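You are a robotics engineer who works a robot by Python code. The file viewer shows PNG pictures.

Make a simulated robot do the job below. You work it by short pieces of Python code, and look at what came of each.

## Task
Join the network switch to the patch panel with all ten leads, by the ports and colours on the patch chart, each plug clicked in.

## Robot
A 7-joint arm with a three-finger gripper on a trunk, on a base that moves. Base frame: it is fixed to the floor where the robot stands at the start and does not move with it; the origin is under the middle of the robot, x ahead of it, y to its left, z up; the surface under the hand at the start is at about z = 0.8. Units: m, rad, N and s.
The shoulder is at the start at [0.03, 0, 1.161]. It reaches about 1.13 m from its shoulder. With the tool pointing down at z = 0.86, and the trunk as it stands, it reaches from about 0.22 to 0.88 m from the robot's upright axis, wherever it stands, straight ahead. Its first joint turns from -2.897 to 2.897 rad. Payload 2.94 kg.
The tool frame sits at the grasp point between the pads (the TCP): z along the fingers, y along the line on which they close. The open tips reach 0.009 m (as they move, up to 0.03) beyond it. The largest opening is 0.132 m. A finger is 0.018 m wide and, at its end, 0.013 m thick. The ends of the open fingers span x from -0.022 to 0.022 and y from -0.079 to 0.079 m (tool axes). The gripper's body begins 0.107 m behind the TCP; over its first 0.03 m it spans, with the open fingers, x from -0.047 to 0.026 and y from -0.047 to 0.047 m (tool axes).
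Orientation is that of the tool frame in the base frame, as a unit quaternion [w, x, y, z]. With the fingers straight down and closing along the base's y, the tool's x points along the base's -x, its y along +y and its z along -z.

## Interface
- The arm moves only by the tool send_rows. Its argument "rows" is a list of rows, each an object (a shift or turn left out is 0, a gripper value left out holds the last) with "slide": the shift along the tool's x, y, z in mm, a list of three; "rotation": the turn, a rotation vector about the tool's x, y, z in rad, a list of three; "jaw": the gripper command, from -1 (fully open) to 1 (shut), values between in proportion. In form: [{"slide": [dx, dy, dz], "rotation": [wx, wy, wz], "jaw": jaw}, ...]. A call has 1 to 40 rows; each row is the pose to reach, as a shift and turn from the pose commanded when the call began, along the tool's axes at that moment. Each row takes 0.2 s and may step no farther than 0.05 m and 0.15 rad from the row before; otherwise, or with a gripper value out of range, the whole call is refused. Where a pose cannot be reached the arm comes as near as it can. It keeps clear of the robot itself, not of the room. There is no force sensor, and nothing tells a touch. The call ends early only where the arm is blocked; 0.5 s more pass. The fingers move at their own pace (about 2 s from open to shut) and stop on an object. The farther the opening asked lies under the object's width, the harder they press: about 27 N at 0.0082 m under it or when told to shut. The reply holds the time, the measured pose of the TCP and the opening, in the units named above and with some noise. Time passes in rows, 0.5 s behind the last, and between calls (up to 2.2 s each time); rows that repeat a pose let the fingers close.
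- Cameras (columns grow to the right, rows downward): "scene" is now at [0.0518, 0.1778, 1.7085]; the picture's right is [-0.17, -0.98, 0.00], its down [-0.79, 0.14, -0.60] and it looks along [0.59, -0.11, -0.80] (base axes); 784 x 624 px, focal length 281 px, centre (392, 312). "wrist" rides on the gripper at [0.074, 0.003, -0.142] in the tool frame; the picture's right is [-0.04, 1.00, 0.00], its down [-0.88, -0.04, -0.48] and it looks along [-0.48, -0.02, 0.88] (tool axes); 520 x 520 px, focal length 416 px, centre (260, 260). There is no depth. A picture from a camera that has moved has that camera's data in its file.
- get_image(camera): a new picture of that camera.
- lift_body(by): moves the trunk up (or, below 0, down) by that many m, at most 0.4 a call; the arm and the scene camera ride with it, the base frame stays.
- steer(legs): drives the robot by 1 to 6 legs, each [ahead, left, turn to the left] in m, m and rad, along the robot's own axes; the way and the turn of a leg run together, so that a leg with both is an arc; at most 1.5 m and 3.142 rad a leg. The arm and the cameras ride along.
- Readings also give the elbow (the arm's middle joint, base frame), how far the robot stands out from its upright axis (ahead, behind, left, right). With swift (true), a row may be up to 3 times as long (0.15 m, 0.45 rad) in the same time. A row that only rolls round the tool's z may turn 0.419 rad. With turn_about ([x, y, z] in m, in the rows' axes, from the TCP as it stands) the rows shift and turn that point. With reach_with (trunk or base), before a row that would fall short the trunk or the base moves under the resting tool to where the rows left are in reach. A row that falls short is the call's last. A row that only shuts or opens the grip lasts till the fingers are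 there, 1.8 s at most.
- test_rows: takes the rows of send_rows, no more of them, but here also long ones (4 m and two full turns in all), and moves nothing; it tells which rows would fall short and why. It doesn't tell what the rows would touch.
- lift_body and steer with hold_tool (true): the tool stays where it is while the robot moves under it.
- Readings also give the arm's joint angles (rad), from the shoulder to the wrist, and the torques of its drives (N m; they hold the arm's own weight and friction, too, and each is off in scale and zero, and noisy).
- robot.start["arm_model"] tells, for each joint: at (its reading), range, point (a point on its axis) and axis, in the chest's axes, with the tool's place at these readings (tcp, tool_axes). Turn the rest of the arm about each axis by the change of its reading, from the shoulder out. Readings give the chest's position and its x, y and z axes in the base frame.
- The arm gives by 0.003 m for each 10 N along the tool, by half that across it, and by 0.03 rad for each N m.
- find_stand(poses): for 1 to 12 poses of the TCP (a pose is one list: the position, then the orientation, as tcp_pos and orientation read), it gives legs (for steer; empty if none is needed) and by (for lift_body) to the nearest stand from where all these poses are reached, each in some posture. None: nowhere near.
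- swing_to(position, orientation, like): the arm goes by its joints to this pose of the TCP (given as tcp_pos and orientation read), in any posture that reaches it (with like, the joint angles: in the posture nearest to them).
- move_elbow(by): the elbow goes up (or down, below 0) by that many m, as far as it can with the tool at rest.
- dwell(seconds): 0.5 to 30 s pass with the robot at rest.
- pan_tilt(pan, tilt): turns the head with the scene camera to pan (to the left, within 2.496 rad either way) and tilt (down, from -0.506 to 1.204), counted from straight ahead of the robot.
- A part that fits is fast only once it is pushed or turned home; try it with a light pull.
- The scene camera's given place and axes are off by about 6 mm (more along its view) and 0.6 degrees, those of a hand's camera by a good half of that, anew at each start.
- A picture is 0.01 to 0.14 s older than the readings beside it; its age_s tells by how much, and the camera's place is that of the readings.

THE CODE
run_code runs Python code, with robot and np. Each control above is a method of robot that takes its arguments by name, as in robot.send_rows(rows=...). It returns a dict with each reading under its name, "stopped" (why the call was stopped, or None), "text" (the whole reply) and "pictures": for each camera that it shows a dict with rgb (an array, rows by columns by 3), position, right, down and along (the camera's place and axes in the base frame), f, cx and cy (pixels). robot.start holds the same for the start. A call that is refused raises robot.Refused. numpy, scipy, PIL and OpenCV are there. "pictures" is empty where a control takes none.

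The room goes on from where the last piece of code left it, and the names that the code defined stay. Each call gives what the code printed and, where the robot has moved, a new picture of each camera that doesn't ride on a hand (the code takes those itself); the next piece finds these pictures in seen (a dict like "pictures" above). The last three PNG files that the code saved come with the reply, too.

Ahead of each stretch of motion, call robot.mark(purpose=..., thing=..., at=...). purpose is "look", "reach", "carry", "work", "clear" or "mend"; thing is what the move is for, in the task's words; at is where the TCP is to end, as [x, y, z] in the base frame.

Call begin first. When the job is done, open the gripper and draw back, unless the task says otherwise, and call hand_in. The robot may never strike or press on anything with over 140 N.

Request:
begin()

```text
The code runs in /workdir/runs/start0.
t: 0.0
tcp_pos: [0.4707, -0.0143, 1.1329]
orientation: [-0.001, 0.0, 1.0, 0.0]
grip_width: 0.132
joint angles: [0.035, -0.099, 0.326, 1.918, 0.0, 0.995, -0.035]
joint torques: [-0.51, -15.03, -17.28, -13.15, 0.07, 0.08, 0.08]
elbow: [0.0964, -0.0016, 1.5904]
trunk travel left (down, up): [-0.225, 0.315]
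robot x, y, heading: [0.0027, 0.0014, -0.004]
stands out: [0.522, 0.27, 0.275, 0.27]
chest position: [0.0038, 0.0008, 1.1608]
chest axes: [[1.0, 0.0, -0.0031], [0.0, 1.0, -0.0009], [0.0031, 0.0009, 1.0]]
head pan, tilt: [-0.176, 0.923]
at 0 s; pictures: scene
```

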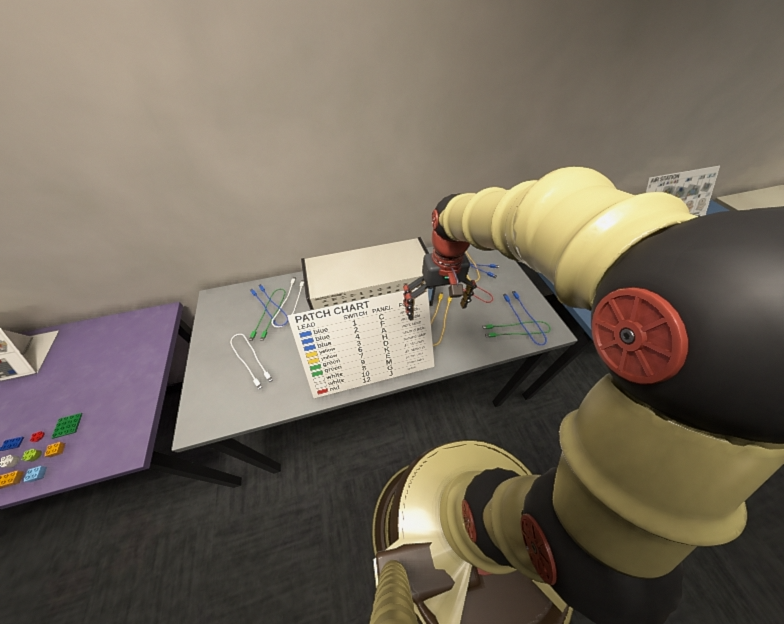

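```python
from PIL import Image
import cv2, json
print({k:v for k,v in robot.start.items() if k not in('pictures','text')})
s=robot.get_image(camera='scene'); w=robot.get_image(camera='wrist')
print(s.keys()); 
S=s['pictures']['scene']; W=w['pictures']['wrist']
print({k:v for k,v in S.items() if k!='rgb'}); print({k:v for k,v in W.items() if k!='rgb'})
Image.fromarray(W['rgb']).resize((1040,1040),Image.LANCZOS).save('w.png')
Image.fromarray(S['rgb'][220:420,210:590]).resize((1520,800),Image.LANCZOS).save('s.png')
```

```text
{'stopped': None, 't': 0.0, 'tcp_pos': [0.4707, -0.0143, 1.1329], 'orientation': [-0.001, 0.0, 1.0, 0.0], 'grip_width': 0.132, 'joint angles': [0.035, -0.099, 0.326, 1.918, 0.0, 0.995, -0.035], 'joint torques': [-0.51, -15.03, -17.28, -13.15, 0.07, 0.08, 0.08], 'elbow': [0.0964, -0.0016, 1.5904], 'trunk travel left (down, up)': [-0.225, 0.315], 'robot x, y, heading': [0.0027, 0.0014, -0.004], 'stands out': [0.522, 0.27, 0.275, 0.27], 'chest position': [0.0038, 0.0008, 1.1608], 'chest axes': [[1.0, 0.0, -0.0031], [0.0, 1.0, -0.0009], [0.0031, 0.0009, 1.0]], 'head pan, tilt': [-0.176, 0.923], 'arm_model': {'at': [0.03543, -0.09966, 0.32603, 1.91881, 0.0, 0.99431, -0.0356], 'range': [[-2.86234, 2.86234], [-1.46608, 2.05949], [-0.45379, 1.65806], [0.03491, 2.56563], [-2.86234, 2.86234], [-2.00713, 2.00713], [-3.00197, 3.00197]], 'point': [[0.027, -0.0008, -0.1768], [0.0264, -0.001, 0.0012], [0.0035, -0.0004, 0.2236], [0.0934, -0.0038, 0.4324], [0.227, -0.0085, 0.396], [0.4629, -0.0167, 0.2442], [0.4633, -0.0167, 0.1742]], 'axis': [[0.0031, 0.0009, -1.0], [0.0355, 0.9994, 0.001], [0.0355, 0.9994, 0.001], [0.0355, 0.9994, 0.001], [0.8407, -0.0293, -0.5407], [0.0355, 0.9994, 0.001], [0.0052, 0.0008, -1.0]], 'slides': [False, False, False, False, False, False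, False], 'tcp': [0.4643, -0.0165, -0.0238], 'tool_axes': [[-1.0, 0.0, -0.0052], [0.0, 1.0, 0.0008], [0.0052, 0.0008, -1.0]]}}
dict_keys(['stopped', 'text', 'taken', 'pictures'])
{'position': array([0.0518, 0.1778, 1.7085]), 'right': array([-0.175 , -0.9846,  0.0014]), 'down': array([-0.7874,  0.1391, -0.6006]), 'along': array([ 0.5911, -0.1062, -0.7996]), 'f': 281.2, 'cx': 392.0, 'cy': 312.0, 'age_s': 0.028}
{'position': array([ 0.3982, -0.0091,  1.2736]), 'right': array([ 0.0431,  0.9991, -0.001 ]), 'down': array([ 0.8794, -0.0375,  0.4746]), 'along': array([ 0.4741, -0.0213, -0.8802]), 'f': 416.3, 'cx': 260.0, 'cy': 260.0, 'age_s': 0.041}
at 0 s; pictures: w.png, s.png
```

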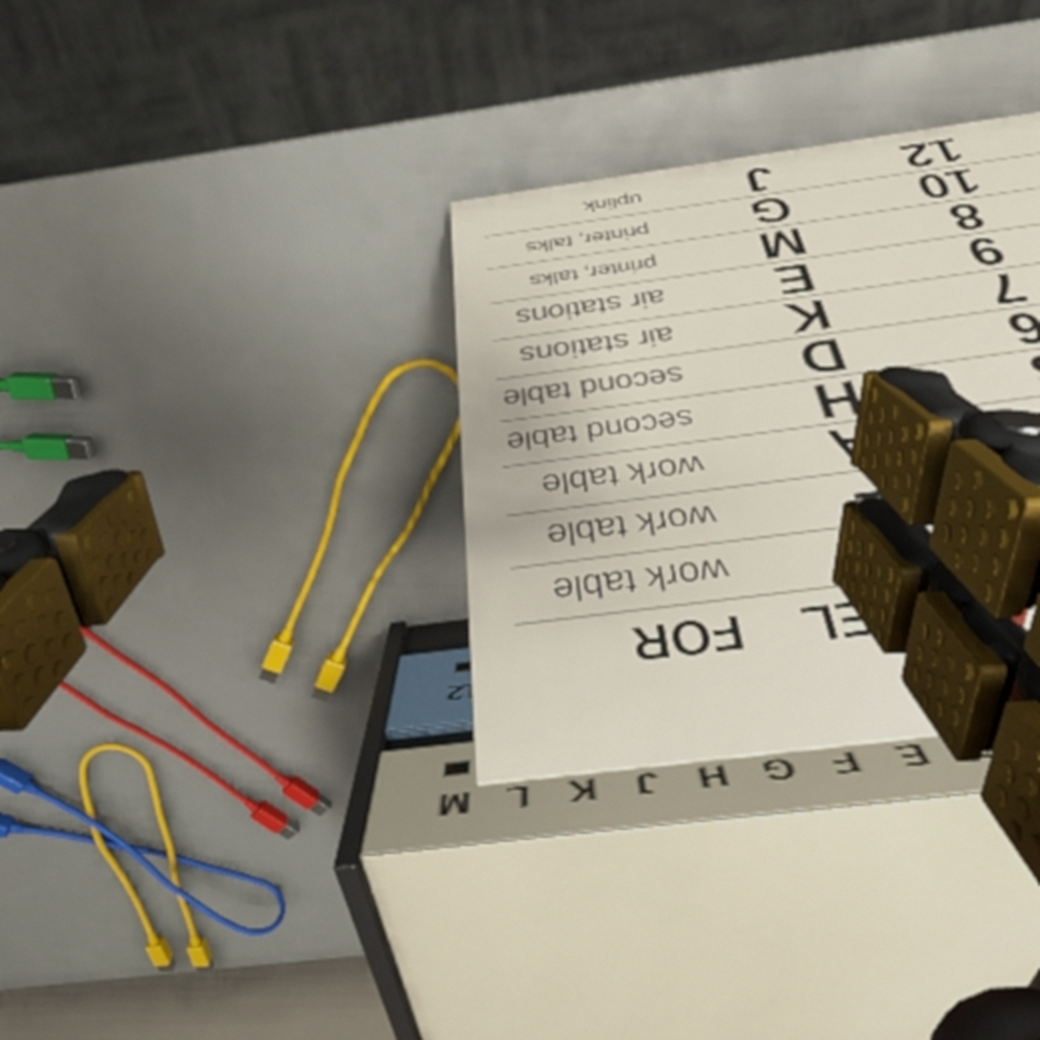

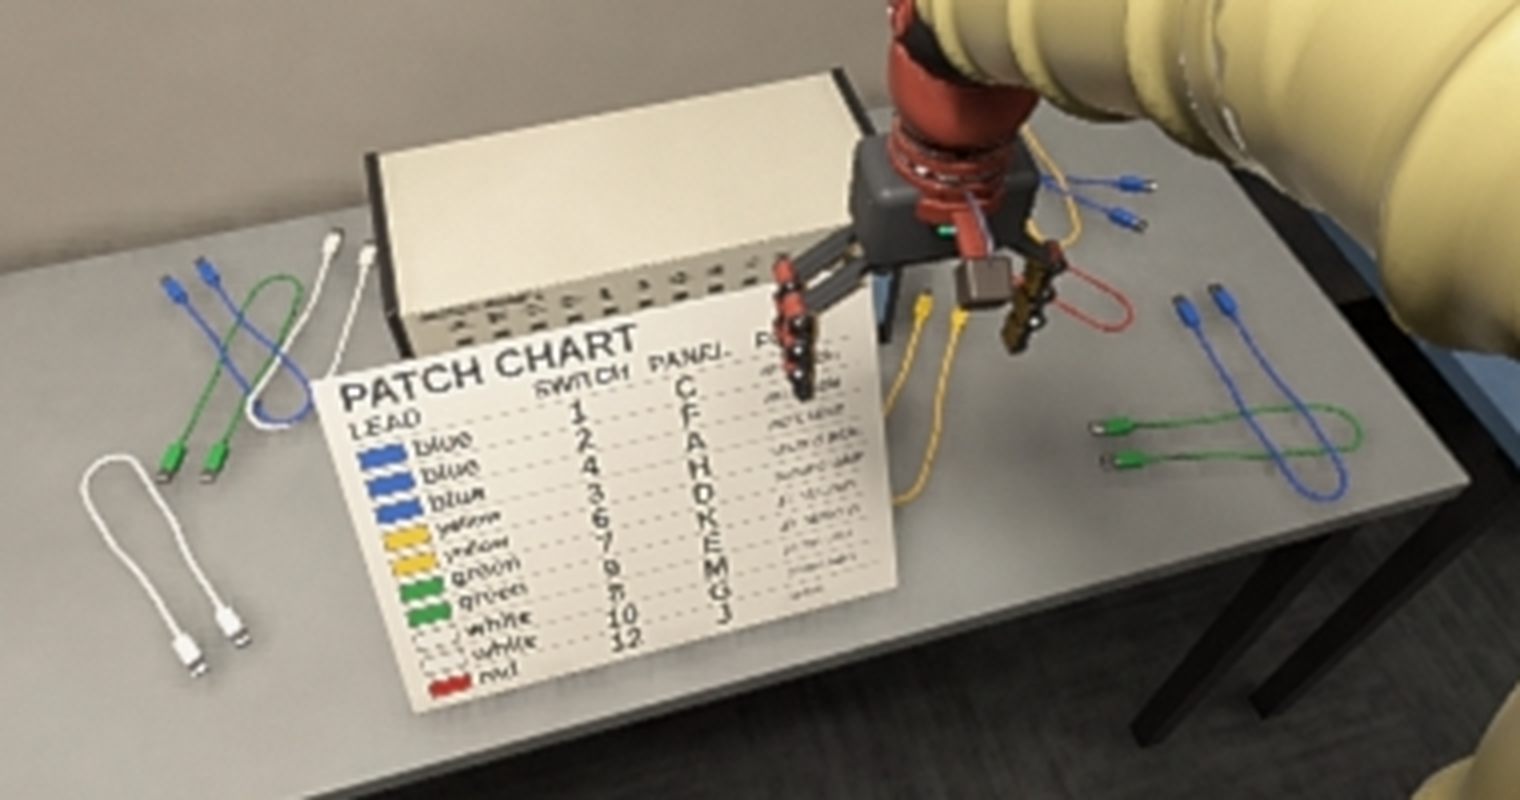

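```python
def ray(P,u,v):
    d=np.array(P['along'])+np.array(P['right'])*(u-P['cx'])/P['f']+np.array(P['down'])*(v-P['cy'])/P['f']
    return np.array(P['position']),d/np.linalg.norm(d)
def proj(P,X):
    d=np.asarray(X,float)-np.array(P['position']); z=d@np.array(P['along'])
    return np.stack([P['cx']+P['f']*(d@np.array(P['right']))/z,P['cy']+P['f']*(d@np.array(P['down']))/z],-1)
def tri(*obs):
    A=np.zeros((3,3));b=np.zeros(3);rs=[]
    for P,u,v in obs:
        o,d=ray(P,u,v);M=np.eye(3)-np.outer(d,d);A+=M;b+=M@o;rs.append((o,M))
    X=np.linalg.solve(A,b);return X.round(4),[round(float(np.linalg.norm(M@(X-o))),4) for o,M in rs]
def onz(P,u,v,z):
    o,d=ray(P,u,v);return o+d*(z-o[2])/d[2]
sc=lambda a,b:(S,210+a/4,220+b/4)
wr=lambda a,b:(W,a/2,b/2)
print('chart br',tri(sc(897,586),wr(451,201)))
print('J',tri(sc(724,613),wr(758,180)))
print('12',tri(sc(626,638),wr(930,153)))
print('D',tri(sc(704,493),wr(824,355)))
print('H',tri(sc(700,467),wr(838,400)))
print('green1',tri(sc(1110,427),wr(45,447)))
print('green2',tri(sc(1125,459),wr(32,387)))
print('yel',tri(sc(924,305),wr(331,674)))
print('F',tri(sc(640,287),wr(910,755)),tri(sc(680,277),wr(846,763)),tri(sc(604,293),wr(910,755)))
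for a,b in [(1467,482),(305,798),(0,272),(360,208),(413,712),(312,381),(1220,165)]:
    print((a,b),onz(*sc(a,b),0.8).round(3))
Image.fromarray(S['rgb'][225:345,280:460]).resize((1440,960),Image.BICUBIC).save('s.png')
Image.fromarray(S['rgb'][285:405,280:440]).resize((1280,960),Image.BICUBIC).save('s2.png')
```

```text
chart br (array([ 0.4577, -0.0475,  0.8053]), [0.0014, 0.0014])
J (array([0.4519, 0.1086, 0.8221]), [0.0003, 0.0003])
12 (array([0.4433, 0.1928, 0.823 ]), [0.0007, 0.0007])
D (array([0.5097, 0.1152, 0.9275]), [0.0006, 0.0006])
H (array([0.5224, 0.1161, 0.9474]), [0.0008, 0.0008])
green1 (array([ 0.572 , -0.2835,  0.8345]), [0.0055, 0.0055])
green2 (array([ 0.5425, -0.2901,  0.8199]), [0.0039, 0.0039])
yel (array([ 0.7687, -0.1602,  0.8031]), [0.0015, 0.0015])
F (array([0.6566, 0.1421, 1.0152]), [0.0011, 0.0011]) (array([0.6487, 0.11  , 1.0282]), [0.0023, 0.0023]) (array([0.7027, 0.1708, 0.965 ]), [0.0017, 0.0017])
(1467, 482) [ 0.471 -0.603  0.8  ]
(305, 798) [0.366 0.458 0.8  ]
(0, 272) [0.987 0.807 0.8  ]
(360, 208) [1.018 0.427 0.8  ]
(413, 712) [0.421 0.374 0.8  ]
(312, 381) [0.78 0.47 0.8 ]
(1220, 165) [ 0.916 -0.562  0.8  ]
at 0 s; pictures: s.png, s2.png
```

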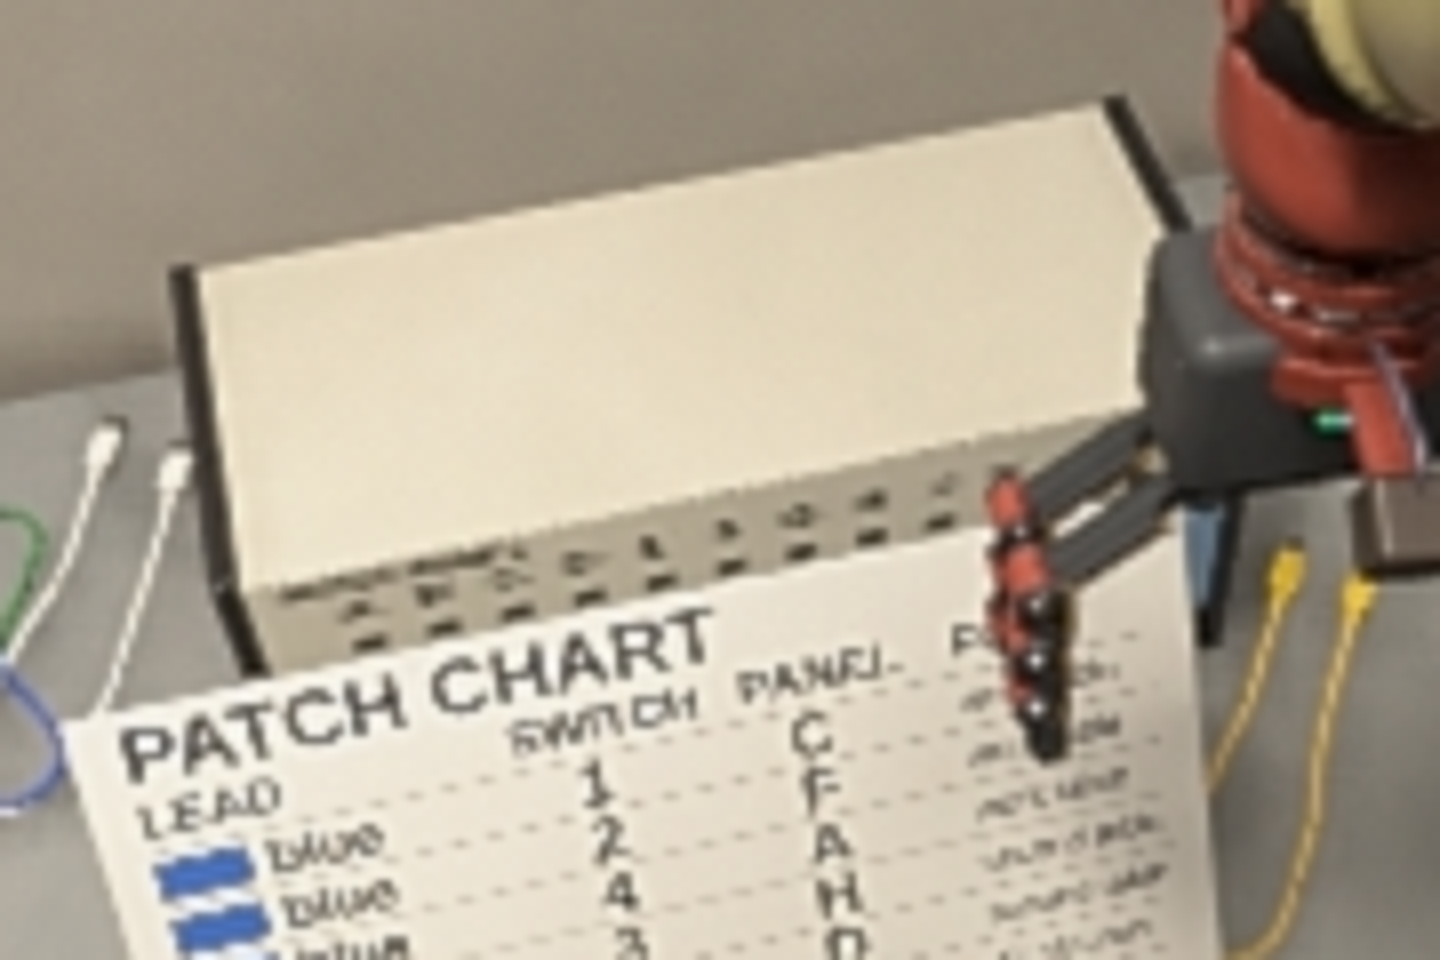

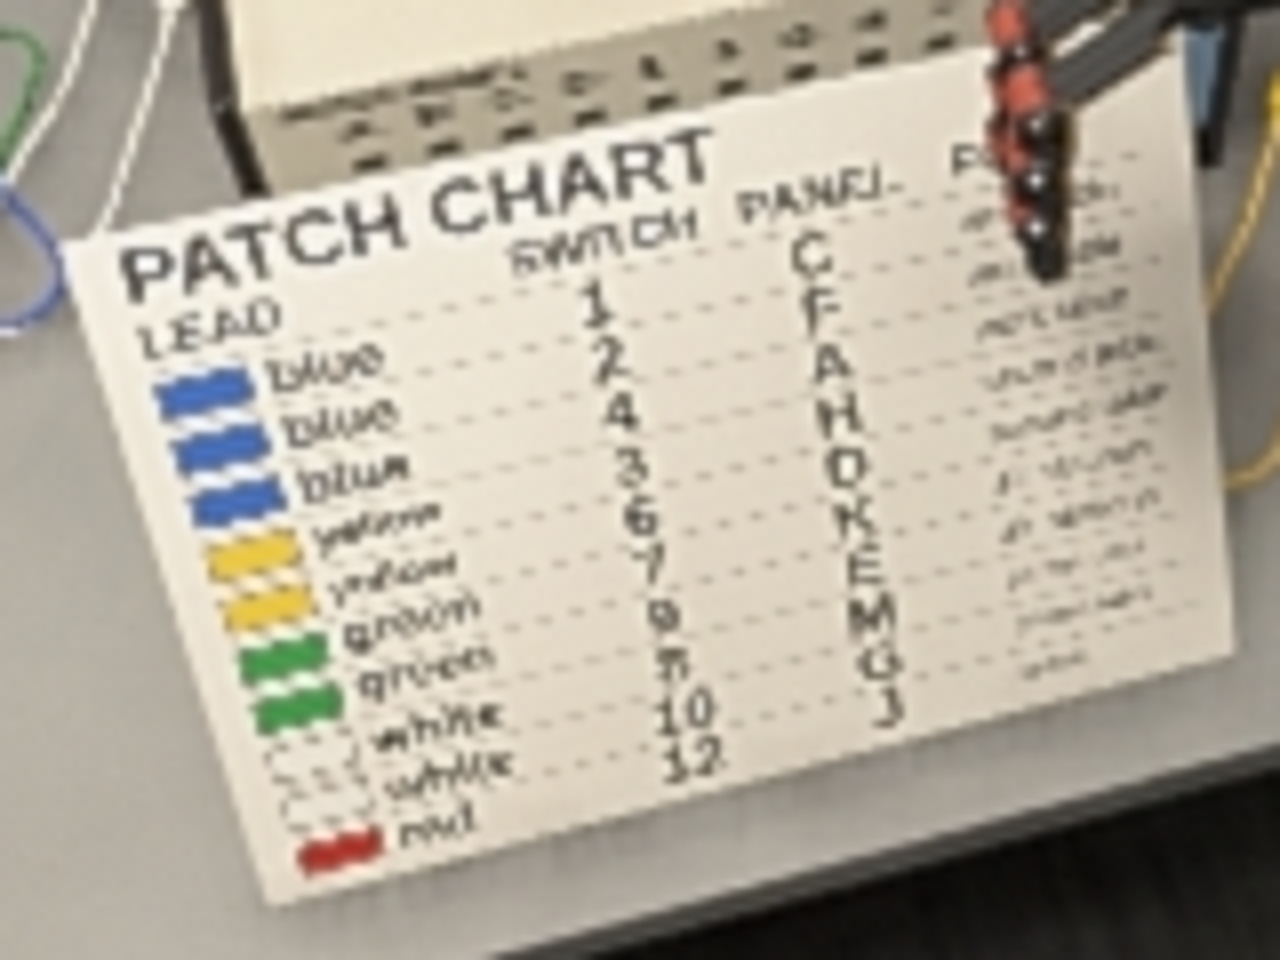

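```python
s8=lambda a,b:(S,280+a/8,225+b/8)
for n,a,b in [('E',(653,548),(912,755)),('F',(726,530),(846,763)),('G',(800,517),(779,769)),('H',(872,503),(712,776)),('J',(946,487),(646,783)),('rack br',(1210,643),(398,626)),('chart tr',(1180,500),(477,785)),('yel1',(1287,572),(331,674)),('yel2',(1357,600),(277,658))]:
    print(n,tri(s8(*a),wr(*b)))
# chart plane
p=np.array([[0.4577,-0.0475,0.8053],[0.4519,0.1086,0.8221],[0.4433,0.1928,0.823],[0.5097,0.1152,0.9275],[0.5224,0.1161,0.9474]])
c=p.mean(0);n=np.linalg.svd(p-c)[2][2];print(n)
def onplane(P,u,v,c,n):
    o,d=ray(P,u,v);return o+d*((c-o)@n)/(d@n)
print(onplane(*wr(477,785),c,n),onplane(*sc(312,381),c,n),onplane(*sc(413,712),c,n))
Image.fromarray(W['rgb'][280:520,0:280]).resize((1400,1200),Image.BICUBIC).save('w.png')
Image.fromarray(W['rgb'][170:250,0:80]).resize((800,800),Image.BICUBIC).save('w2.png')
```

```text
E (array([0.6973, 0.1687, 0.97  ]), [0.002, 0.002])
F (array([0.6996, 0.1365, 0.9722]), [0.0016, 0.0016])
G (array([0.7003, 0.1038, 0.9738]), [0.0018, 0.0018])
H (array([0.7025, 0.0715, 0.9745]), [0.0021, 0.0021])
J (array([0.7015, 0.0388, 0.9792]), [0.0017, 0.0017])
rack br (array([ 0.7409, -0.1119,  0.7864]), [0.0016, 0.0016])
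chart tr (array([ 0.5933, -0.0294,  1.0794]), [0.0041, 0.0041])
yel1 (array([ 0.777 , -0.1637,  0.7918]), [0.002, 0.002])
yel2 (array([ 1.5915, -0.6395, -0.3077]), [0.0044, 0.0044])
[ 0.86671517  0.08783713 -0.49100861]
[ 0.60691473 -0.0326527   1.0711811 ] [0.56382581 0.38329654 1.06953135] [0.41712174 0.37183327 0.8085226 ]
at 0 s; pictures: w.png, w2.png
```

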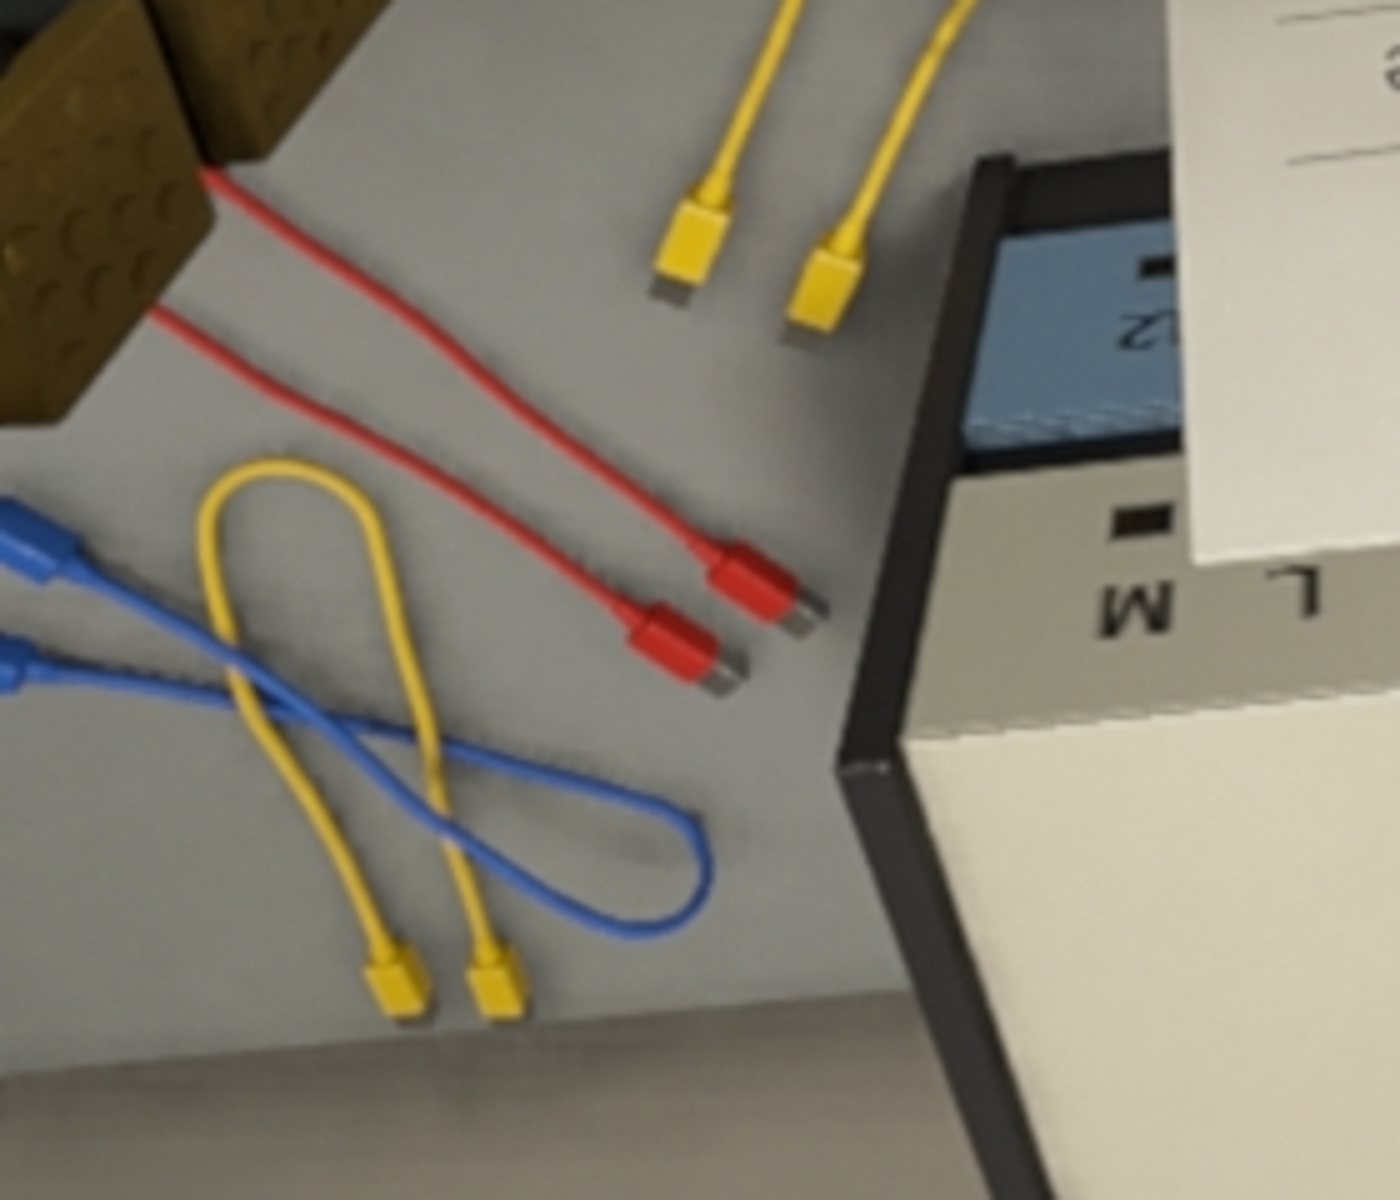

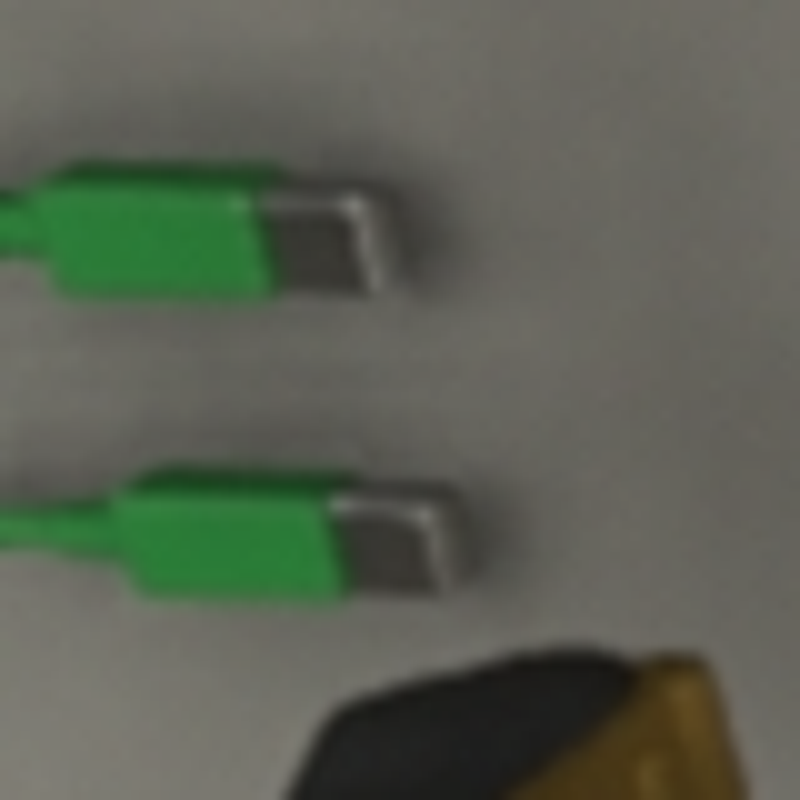

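```python
from scipy.spatial.transform import Rotation as Rot, Slerp
import pickle, time
def q2R(q): return Rot.from_quat([q[1],q[2],q[3],q[0]]).as_matrix()
def R2q(R):
    q=Rot.from_matrix(R).as_quat(); return [float(q[3]),float(q[0]),float(q[1]),float(q[2])]
def Rpt(psi,th,roll=0):
    psi,th=np.radians([psi,th]);f=np.array([np.cos(psi),np.sin(psi),0]);l=np.array([-np.sin(psi),np.cos(psi),0]);k=np.array([0,0,1.])
    z=f*np.sin(th)-k*np.cos(th);R=np.stack([np.cross(l,z),l,z],1)
    return Rot.from_rotvec(f*np.radians(roll)).as_matrix()@R
class St: pass
st=St(); st.p=np.array(robot.start['tcp_pos']); st.R=q2R(robot.start['orientation']); st.jaw=-1.; st.r=robot.start
def mkrows(way,v=0.03,w=0.12,ease=True):
    # way: list of (p,R,jaw); smooth corner path, steps of at most v m and w rad
    P=[st.p]+[np.array(a[0],float) for a in way]; Rs=[st.R]
    J=[st.jaw]
    for a in way:
        Rs.append(Rs[-1] if a[1] is None else a[1]); J.append(J[-1] if len(a)<3 or a[2] is None else a[2])
    L=[0]
    for i in range(1,len(P)):
        vv=way[i-1][3] if len(way[i-1])>3 else v
        L.append(L[-1]+max(np.linalg.norm(P[i]-P[i-1])/vv,Rot.from_matrix(Rs[i-1].T@Rs[i]).magnitude()/w,1e-3 if J[i]==J[i-1] else 1))
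    n=max(1,int(np.ceil(L[-1]-1e-6))); ts=np.linspace(0,L[-1],n+1)[1:]
    sl=Slerp(L,Rot.from_matrix(np.array(Rs))); P=np.array(P); out=[]
    for t in ts:
        t=min(t,L[-1])
        out.append((np.array([np.interp(t,L,P[:,k]) for k in range(3)]),sl(t).as_matrix(),float(np.interp(t,L,J))))
    return out
def torows(ps):
    return [dict(slide=(st.R.T@(p-st.p)*1000).tolist(),rotation=Rot.from_matrix(st.R.T@R).as_rotvec().tolist(),jaw=float(np.clip(j,-1,1))) for p,R,j in ps]
def brief(r):
    e=np.array(r['tcp_pos'])-st.p; er=Rot.from_matrix(q2R(r['orientation'])@st.R.T).as_rotvec()
    print('t',r['t'],'tcp',r['tcp_pos'],'err mm',(e*1000).round(1),'rot',er.round(3),'grip',r['grip_width'],'stop',r['stopped'])
def send(ps,**kw):
    while ps:
        ch,ps=ps[:40],ps[40:]
        r=robot.send_rows(rows=torows(ch),**kw); st.r=r
        st.p,st.R,st.jaw=ch[-1]
        brief(r)
        if r['stopped']:
            print(r['text']); st.p=np.array(r['tcp_pos']); st.R=q2R(r['orientation']); return r
    return r
def go(way,v=0.03,w=0.12,hold=0,**kw):
    ps=mkrows(way,v,w); return send(ps+[ps[-1]]*hold,**kw)
def test(way,v=0.05,w=0.15):
    ps=mkrows(way,v,w)
    if len(ps)>40: ps=[ps[i] for i in np.linspace(0,len(ps)-1,40).round().astype(int)]
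    print(robot.test_rows(rows=torows(ps))['text'])
LOG=[]
def snap(cam='wrist',n=4):
    ps=[robot.get_image(camera=cam)['pictures'][cam] for i in range(n)]
    P=dict(ps[-1]); P['rgb']=np.mean([p['rgb'].astype(float) for p in ps],0).round().astype(np.uint8)
    for k in('position','right','down','along'): P[k]=np.mean([p[k] for p in ps],0)
    P['spread']=np.std([p['position'] for p in ps],0)
    P['cam']=cam;P['r']={k:v for k,v in st.r.items() if k not in('pictures','text')};P['cmd']=(st.p.copy(),st.R.copy(),st.jaw);P['id']=len(LOG);LOG.append(P);return P
def show(P,name='w.png',box=None,k=2,gamma=1):
    im=P['rgb'] if isinstance(P,dict) else P
    if box: im=im[box[1]:box[3],box[0]:box[2]]
    if gamma!=1: im=(255*(im/255.)**gamma).astype(np.uint8)
    Image.fromarray(im).resize((int(im.shape[1]*k),int(im.shape[0]*k)),Image.BICUBIC).save(name)
S0=snap('scene');W0=snap()
print(W0['spread'])
way=[((0.53,-0.17,1.11),Rpt(35,8)),((0.61,-0.23,0.99),Rpt(75,20))]
test(way)
robot.mark(purpose='look',thing='network switch behind the patch chart',at=[0.61,-0.23,0.99])
r=go(way)
print(r['text'])
W1=snap();show(W1)
```

```text
[0. 0. 0.]
every row is in reach
t 3.0 tcp [0.6095, -0.2302, 0.9907] err mm [-0.5 -0.2  0.7] rot [-0.     0.005 -0.001] grip 0.132 stop None
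t: 3.0
tcp_pos: [0.6095, -0.2302, 0.9907]
orientation: [0.136, -0.599, 0.782, 0.107]
grip_width: 0.132
joint angles: [0.524, 0.452, 0.393, 1.424, 0.405, 1.002, -2.073]
joint torques: [0.62, -28.64, -21.75, -11.25, 0.55, 0.44, 0.11]
elbow: [0.2843, -0.1464, 1.4783]
joints allow a turn about the tool's z of: [5.061, -0.873]
trunk travel left (down, up): [-0.225, 0.315]
robot x, y, heading: [0.0027, 0.0014, -0.004]
stands out: [0.691, 0.27, 0.272, 0.386]
chest position: [0.005, -0.0009, 1.1604]
chest axes: [[1.0, 0.0, -0.0044], [0.0, 1.0, 0.0011], [0.0044, -0.0011, 1.0]]
head pan, tilt: [-0.176, 0.923]
at 3 s; pictures: scene, w.png
```

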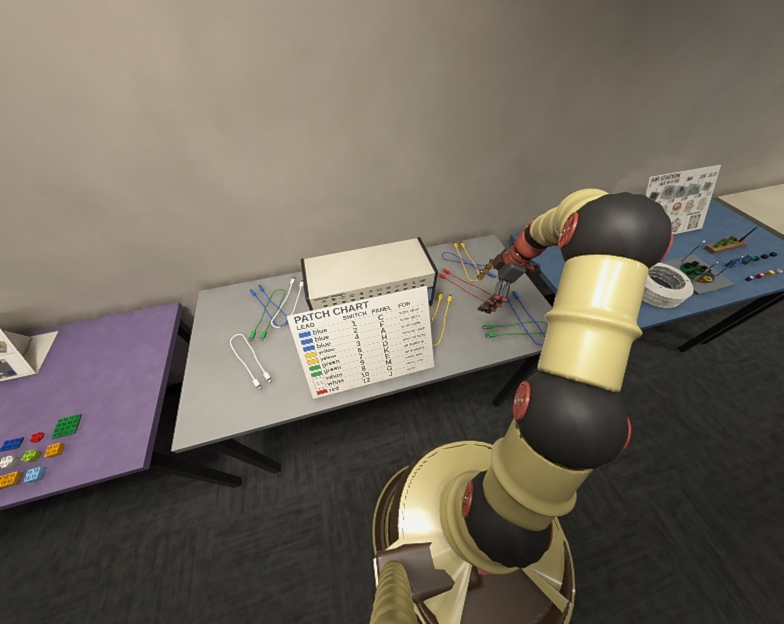

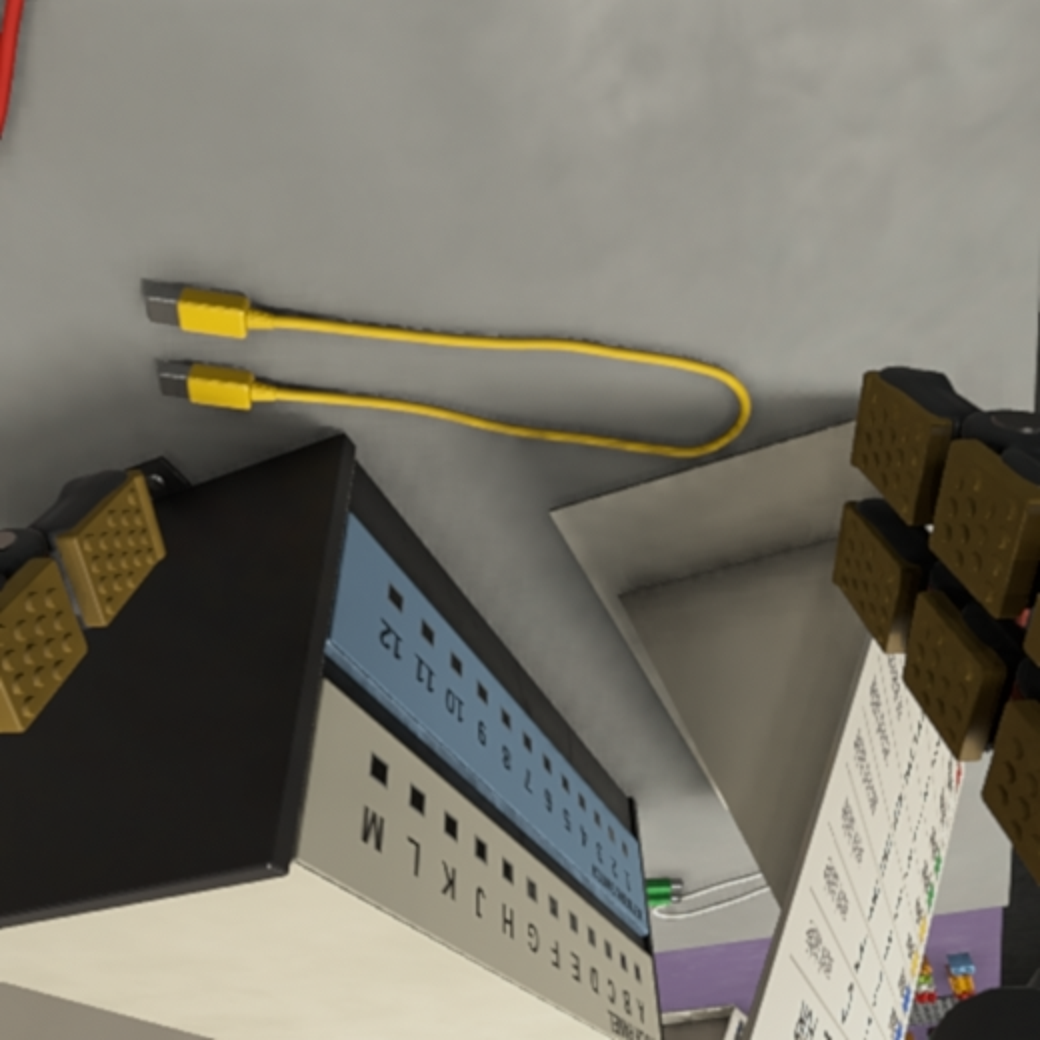

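```python
S1=snap('scene',8)
show(W1,'a.png',(260,180,520,520),4,0.8)
show(W1,'b.png',(50,120,210,280),7,0.8)
show(S1,'c.png',(600,150,784,330),6)
for a in [(552,512),(853,421),(620,596),(836,540),(345,435),(634,798),(780,910),(1036,400),(1010,880)]:
    X=onz(W1,a[0]/2,a[1]/2,0.8);print(a,X.round(3),(Rot.from_euler('z',-0.1).apply(X)).round(3))
```

```text
(552, 512) [ 0.654 -0.022  0.8  ] [ 0.648 -0.087  0.8  ]
(853, 421) [ 0.499 -0.039  0.8  ] [ 0.492 -0.089  0.8  ]
(620, 596) [0.635 0.064 0.8  ] [0.638 0.    0.8  ]
(836, 540) [0.509 0.051 0.8  ] [ 0.511 -0.     0.8  ]
(345, 435) [ 0.733 -0.106  0.8  ] [ 0.719 -0.179  0.8  ]
(634, 798) [0.686 0.358 0.8  ] [0.718 0.288 0.8  ]
(780, 910) [0.588 0.725 0.8  ] [0.658 0.663 0.8  ]
(1036, 400) [ 0.416 -0.026  0.8  ] [ 0.412 -0.067  0.8  ]
(1010, 880) [0.344 0.705 0.8  ] [0.412 0.668 0.8  ]
at 3 s; pictures: a.png, b.png, c.png
```

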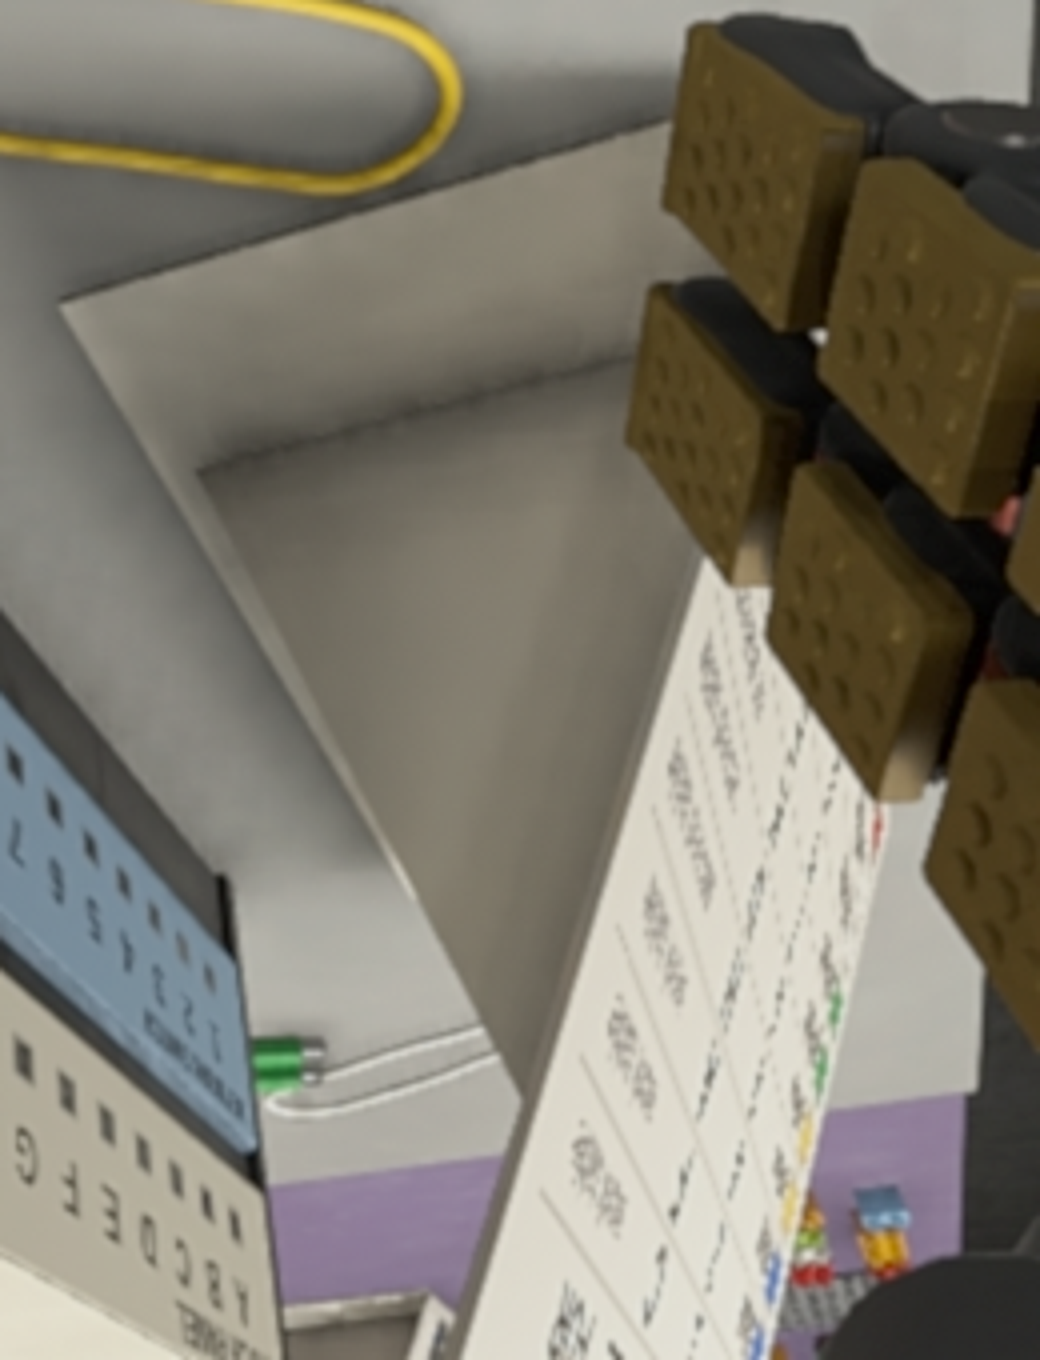

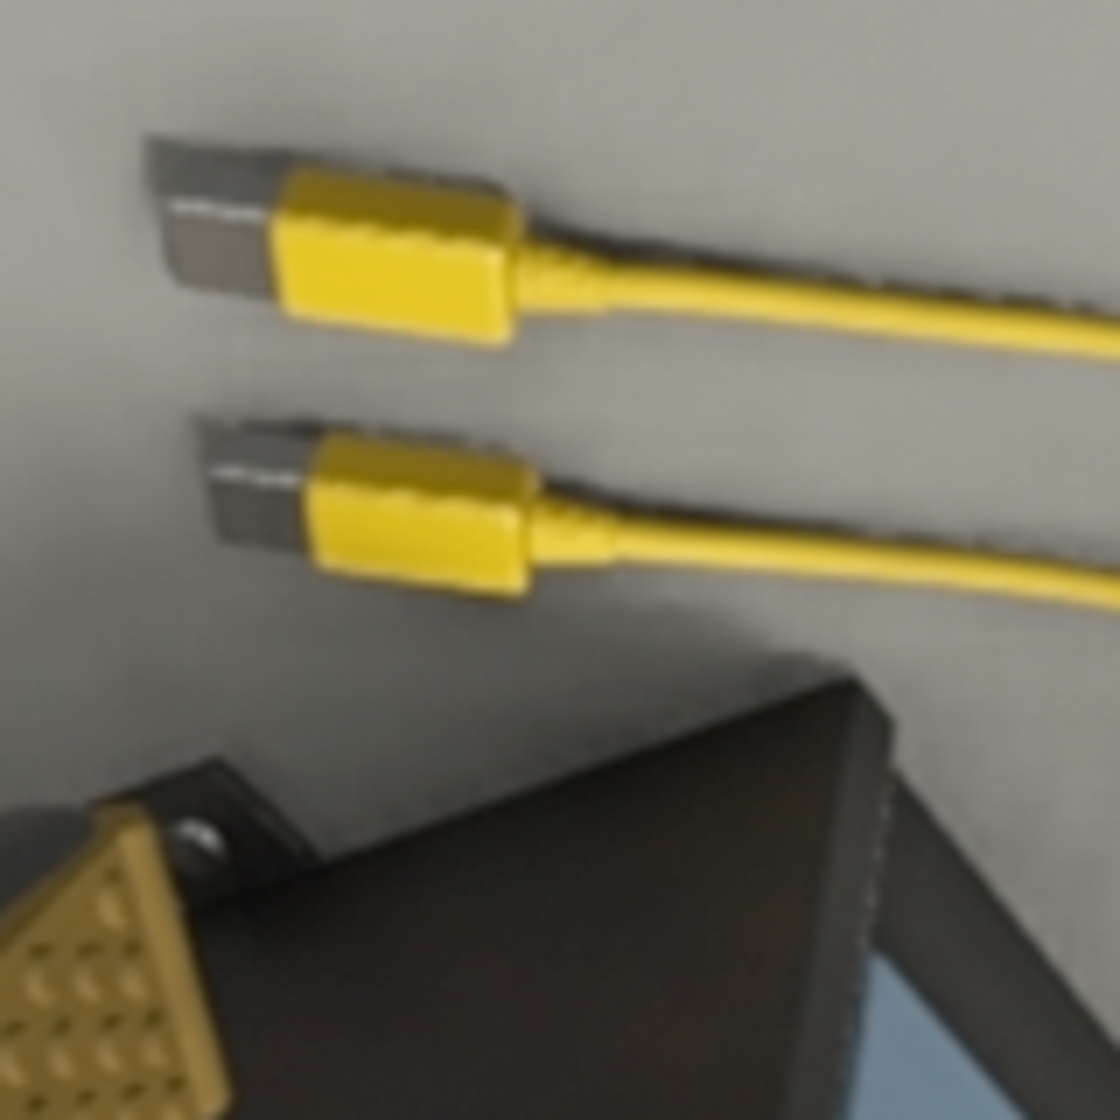

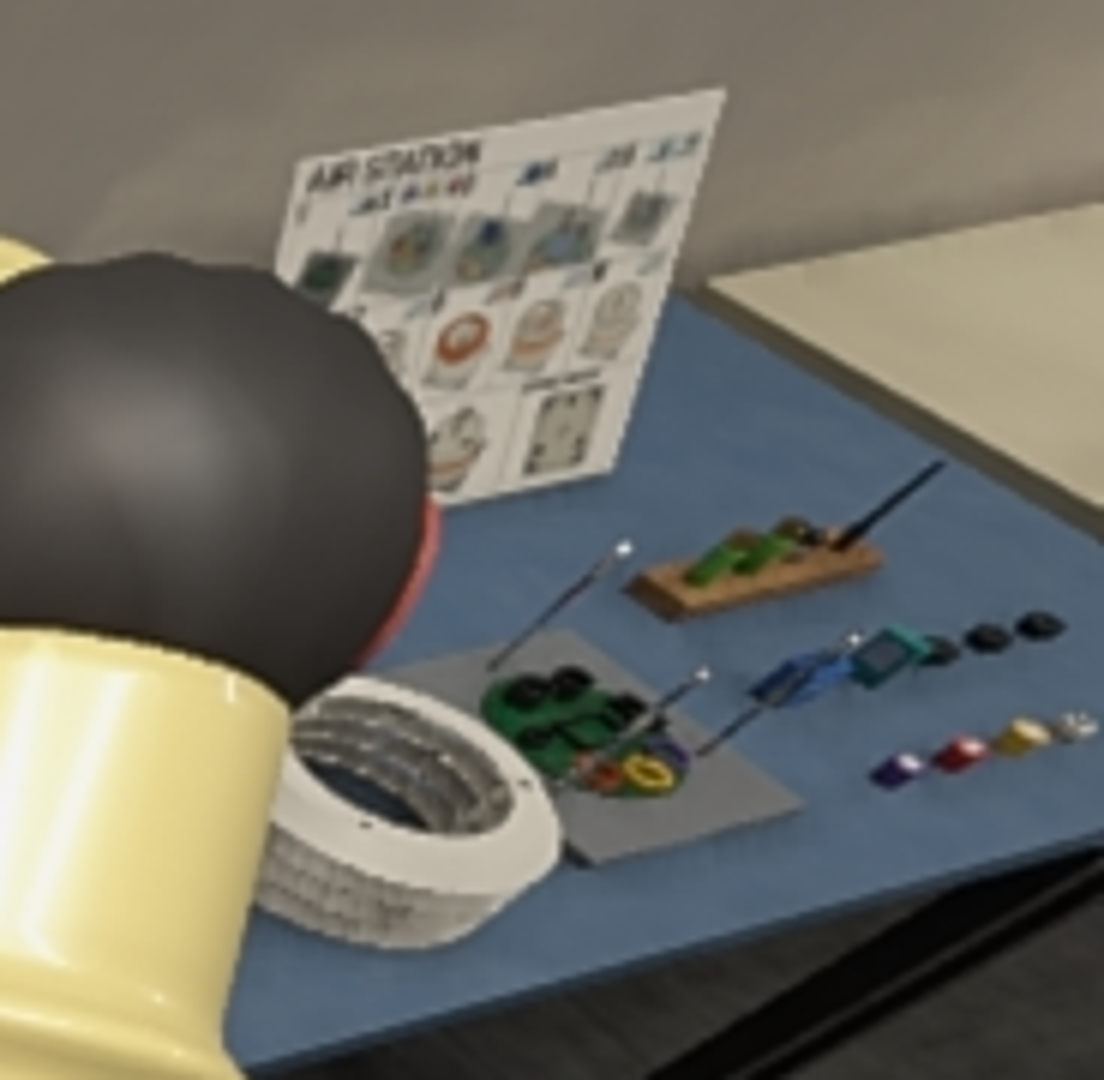

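```python
YAW=0.1
def T2B(u,v,z): 
    c,s=np.cos(YAW),np.sin(YAW);return np.stack(np.broadcast_arrays(c*u-s*v,s*u+c*v,z),-1).astype(float)
def B2T(X): return Rot.from_euler('z',-YAW).apply(X)
def topmap(P,u0,u1,v0,v1,res,z=0.803,grid=0.1):
    uu=np.arange(u1,u0,-res);vv=np.arange(v1,v0,-res);V,U=np.meshgrid(vv,uu)
    q=proj(P,T2B(U,V,z)).astype(np.float32)-0.5
    im=cv2.remap(P['rgb'],q[...,0],q[...,1],cv2.INTER_CUBIC).copy()
    if grid:
        for u in np.arange(np.ceil(u0/grid)*grid,u1,grid):
            y=int(round((u1-u)/res));cv2.putText(im,'%.2f'%u,(0,y),0,0.45,(255,0,255),1)
            for v in np.arange(np.ceil(v0/grid)*grid,v1,grid):
                cv2.drawMarker(im,(int(round((v1-v)/res)),y),(255,0,255),0,5,1)
        for v in np.arange(np.ceil(v0/grid)*grid,v1,grid): cv2.putText(im,'%.2f'%v,(int((v1-v)/res)-18,12),0,0.45,(255,0,255),1)
    return im
Image.fromarray(topmap(S1,0.3,1.2,-0.8,1.3,0.00125)).save('a.png')
def facemap(P,u,v0,v1,z0,z1,res):
    zz=np.arange(z1,z0,-res);vv=np.arange(v1,v0,-res);V,Z=np.meshgrid(vv,zz)
    q=proj(P,T2B(u,V,Z)).astype(np.float32)-0.5
    return cv2.remap(P['rgb'],q[...,0],q[...,1],cv2.INTER_CUBIC)
Image.fromarray(np.vstack([facemap(P,0.722,-0.2,0.3,0.79,1.02,0.0004) for P in (W1,W0)])).save('b.png')
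X=onplane(W1,260+520/4,180+1100/4,T2B(0,0,0),T2B(0,1,0));print(B2T(X))
print(B2T(tri((W1,287/2,868/2),(W0,348/2,868/2))[0]),tri((W1,287/2,868/2),(W0,348/2,868/2)))
print(B2T(tri((W1,379/2,768/2),(W0,456/2,768/2))[0]),tri((W1,379/2,768/2),(W0,456/2,768/2)))
print(B2T(tri((W1,372/2,825/2),(W0,454/2,803/2))[0]))
print(B2T(tri((W1,345/2,435/2),(W0,394/2,624/2))[0]))
```

```text
[ 5.83541631e-01 -1.36815419e-17  9.85942055e-01]
[ 0.71257703 -0.17712388  1.0041    ] (array([ 0.7267, -0.1051,  1.0041]), [0.0005, 0.0005])
[ 0.71208553 -0.12893407  0.949     ] (array([ 0.7214, -0.0572,  0.949 ]), [0.0009, 0.0009])
[ 0.71303095 -0.12852641  0.9719    ]
[ 0.71503293 -0.1826969   0.8043    ]
at 3 s; pictures: a.png, b.png
```

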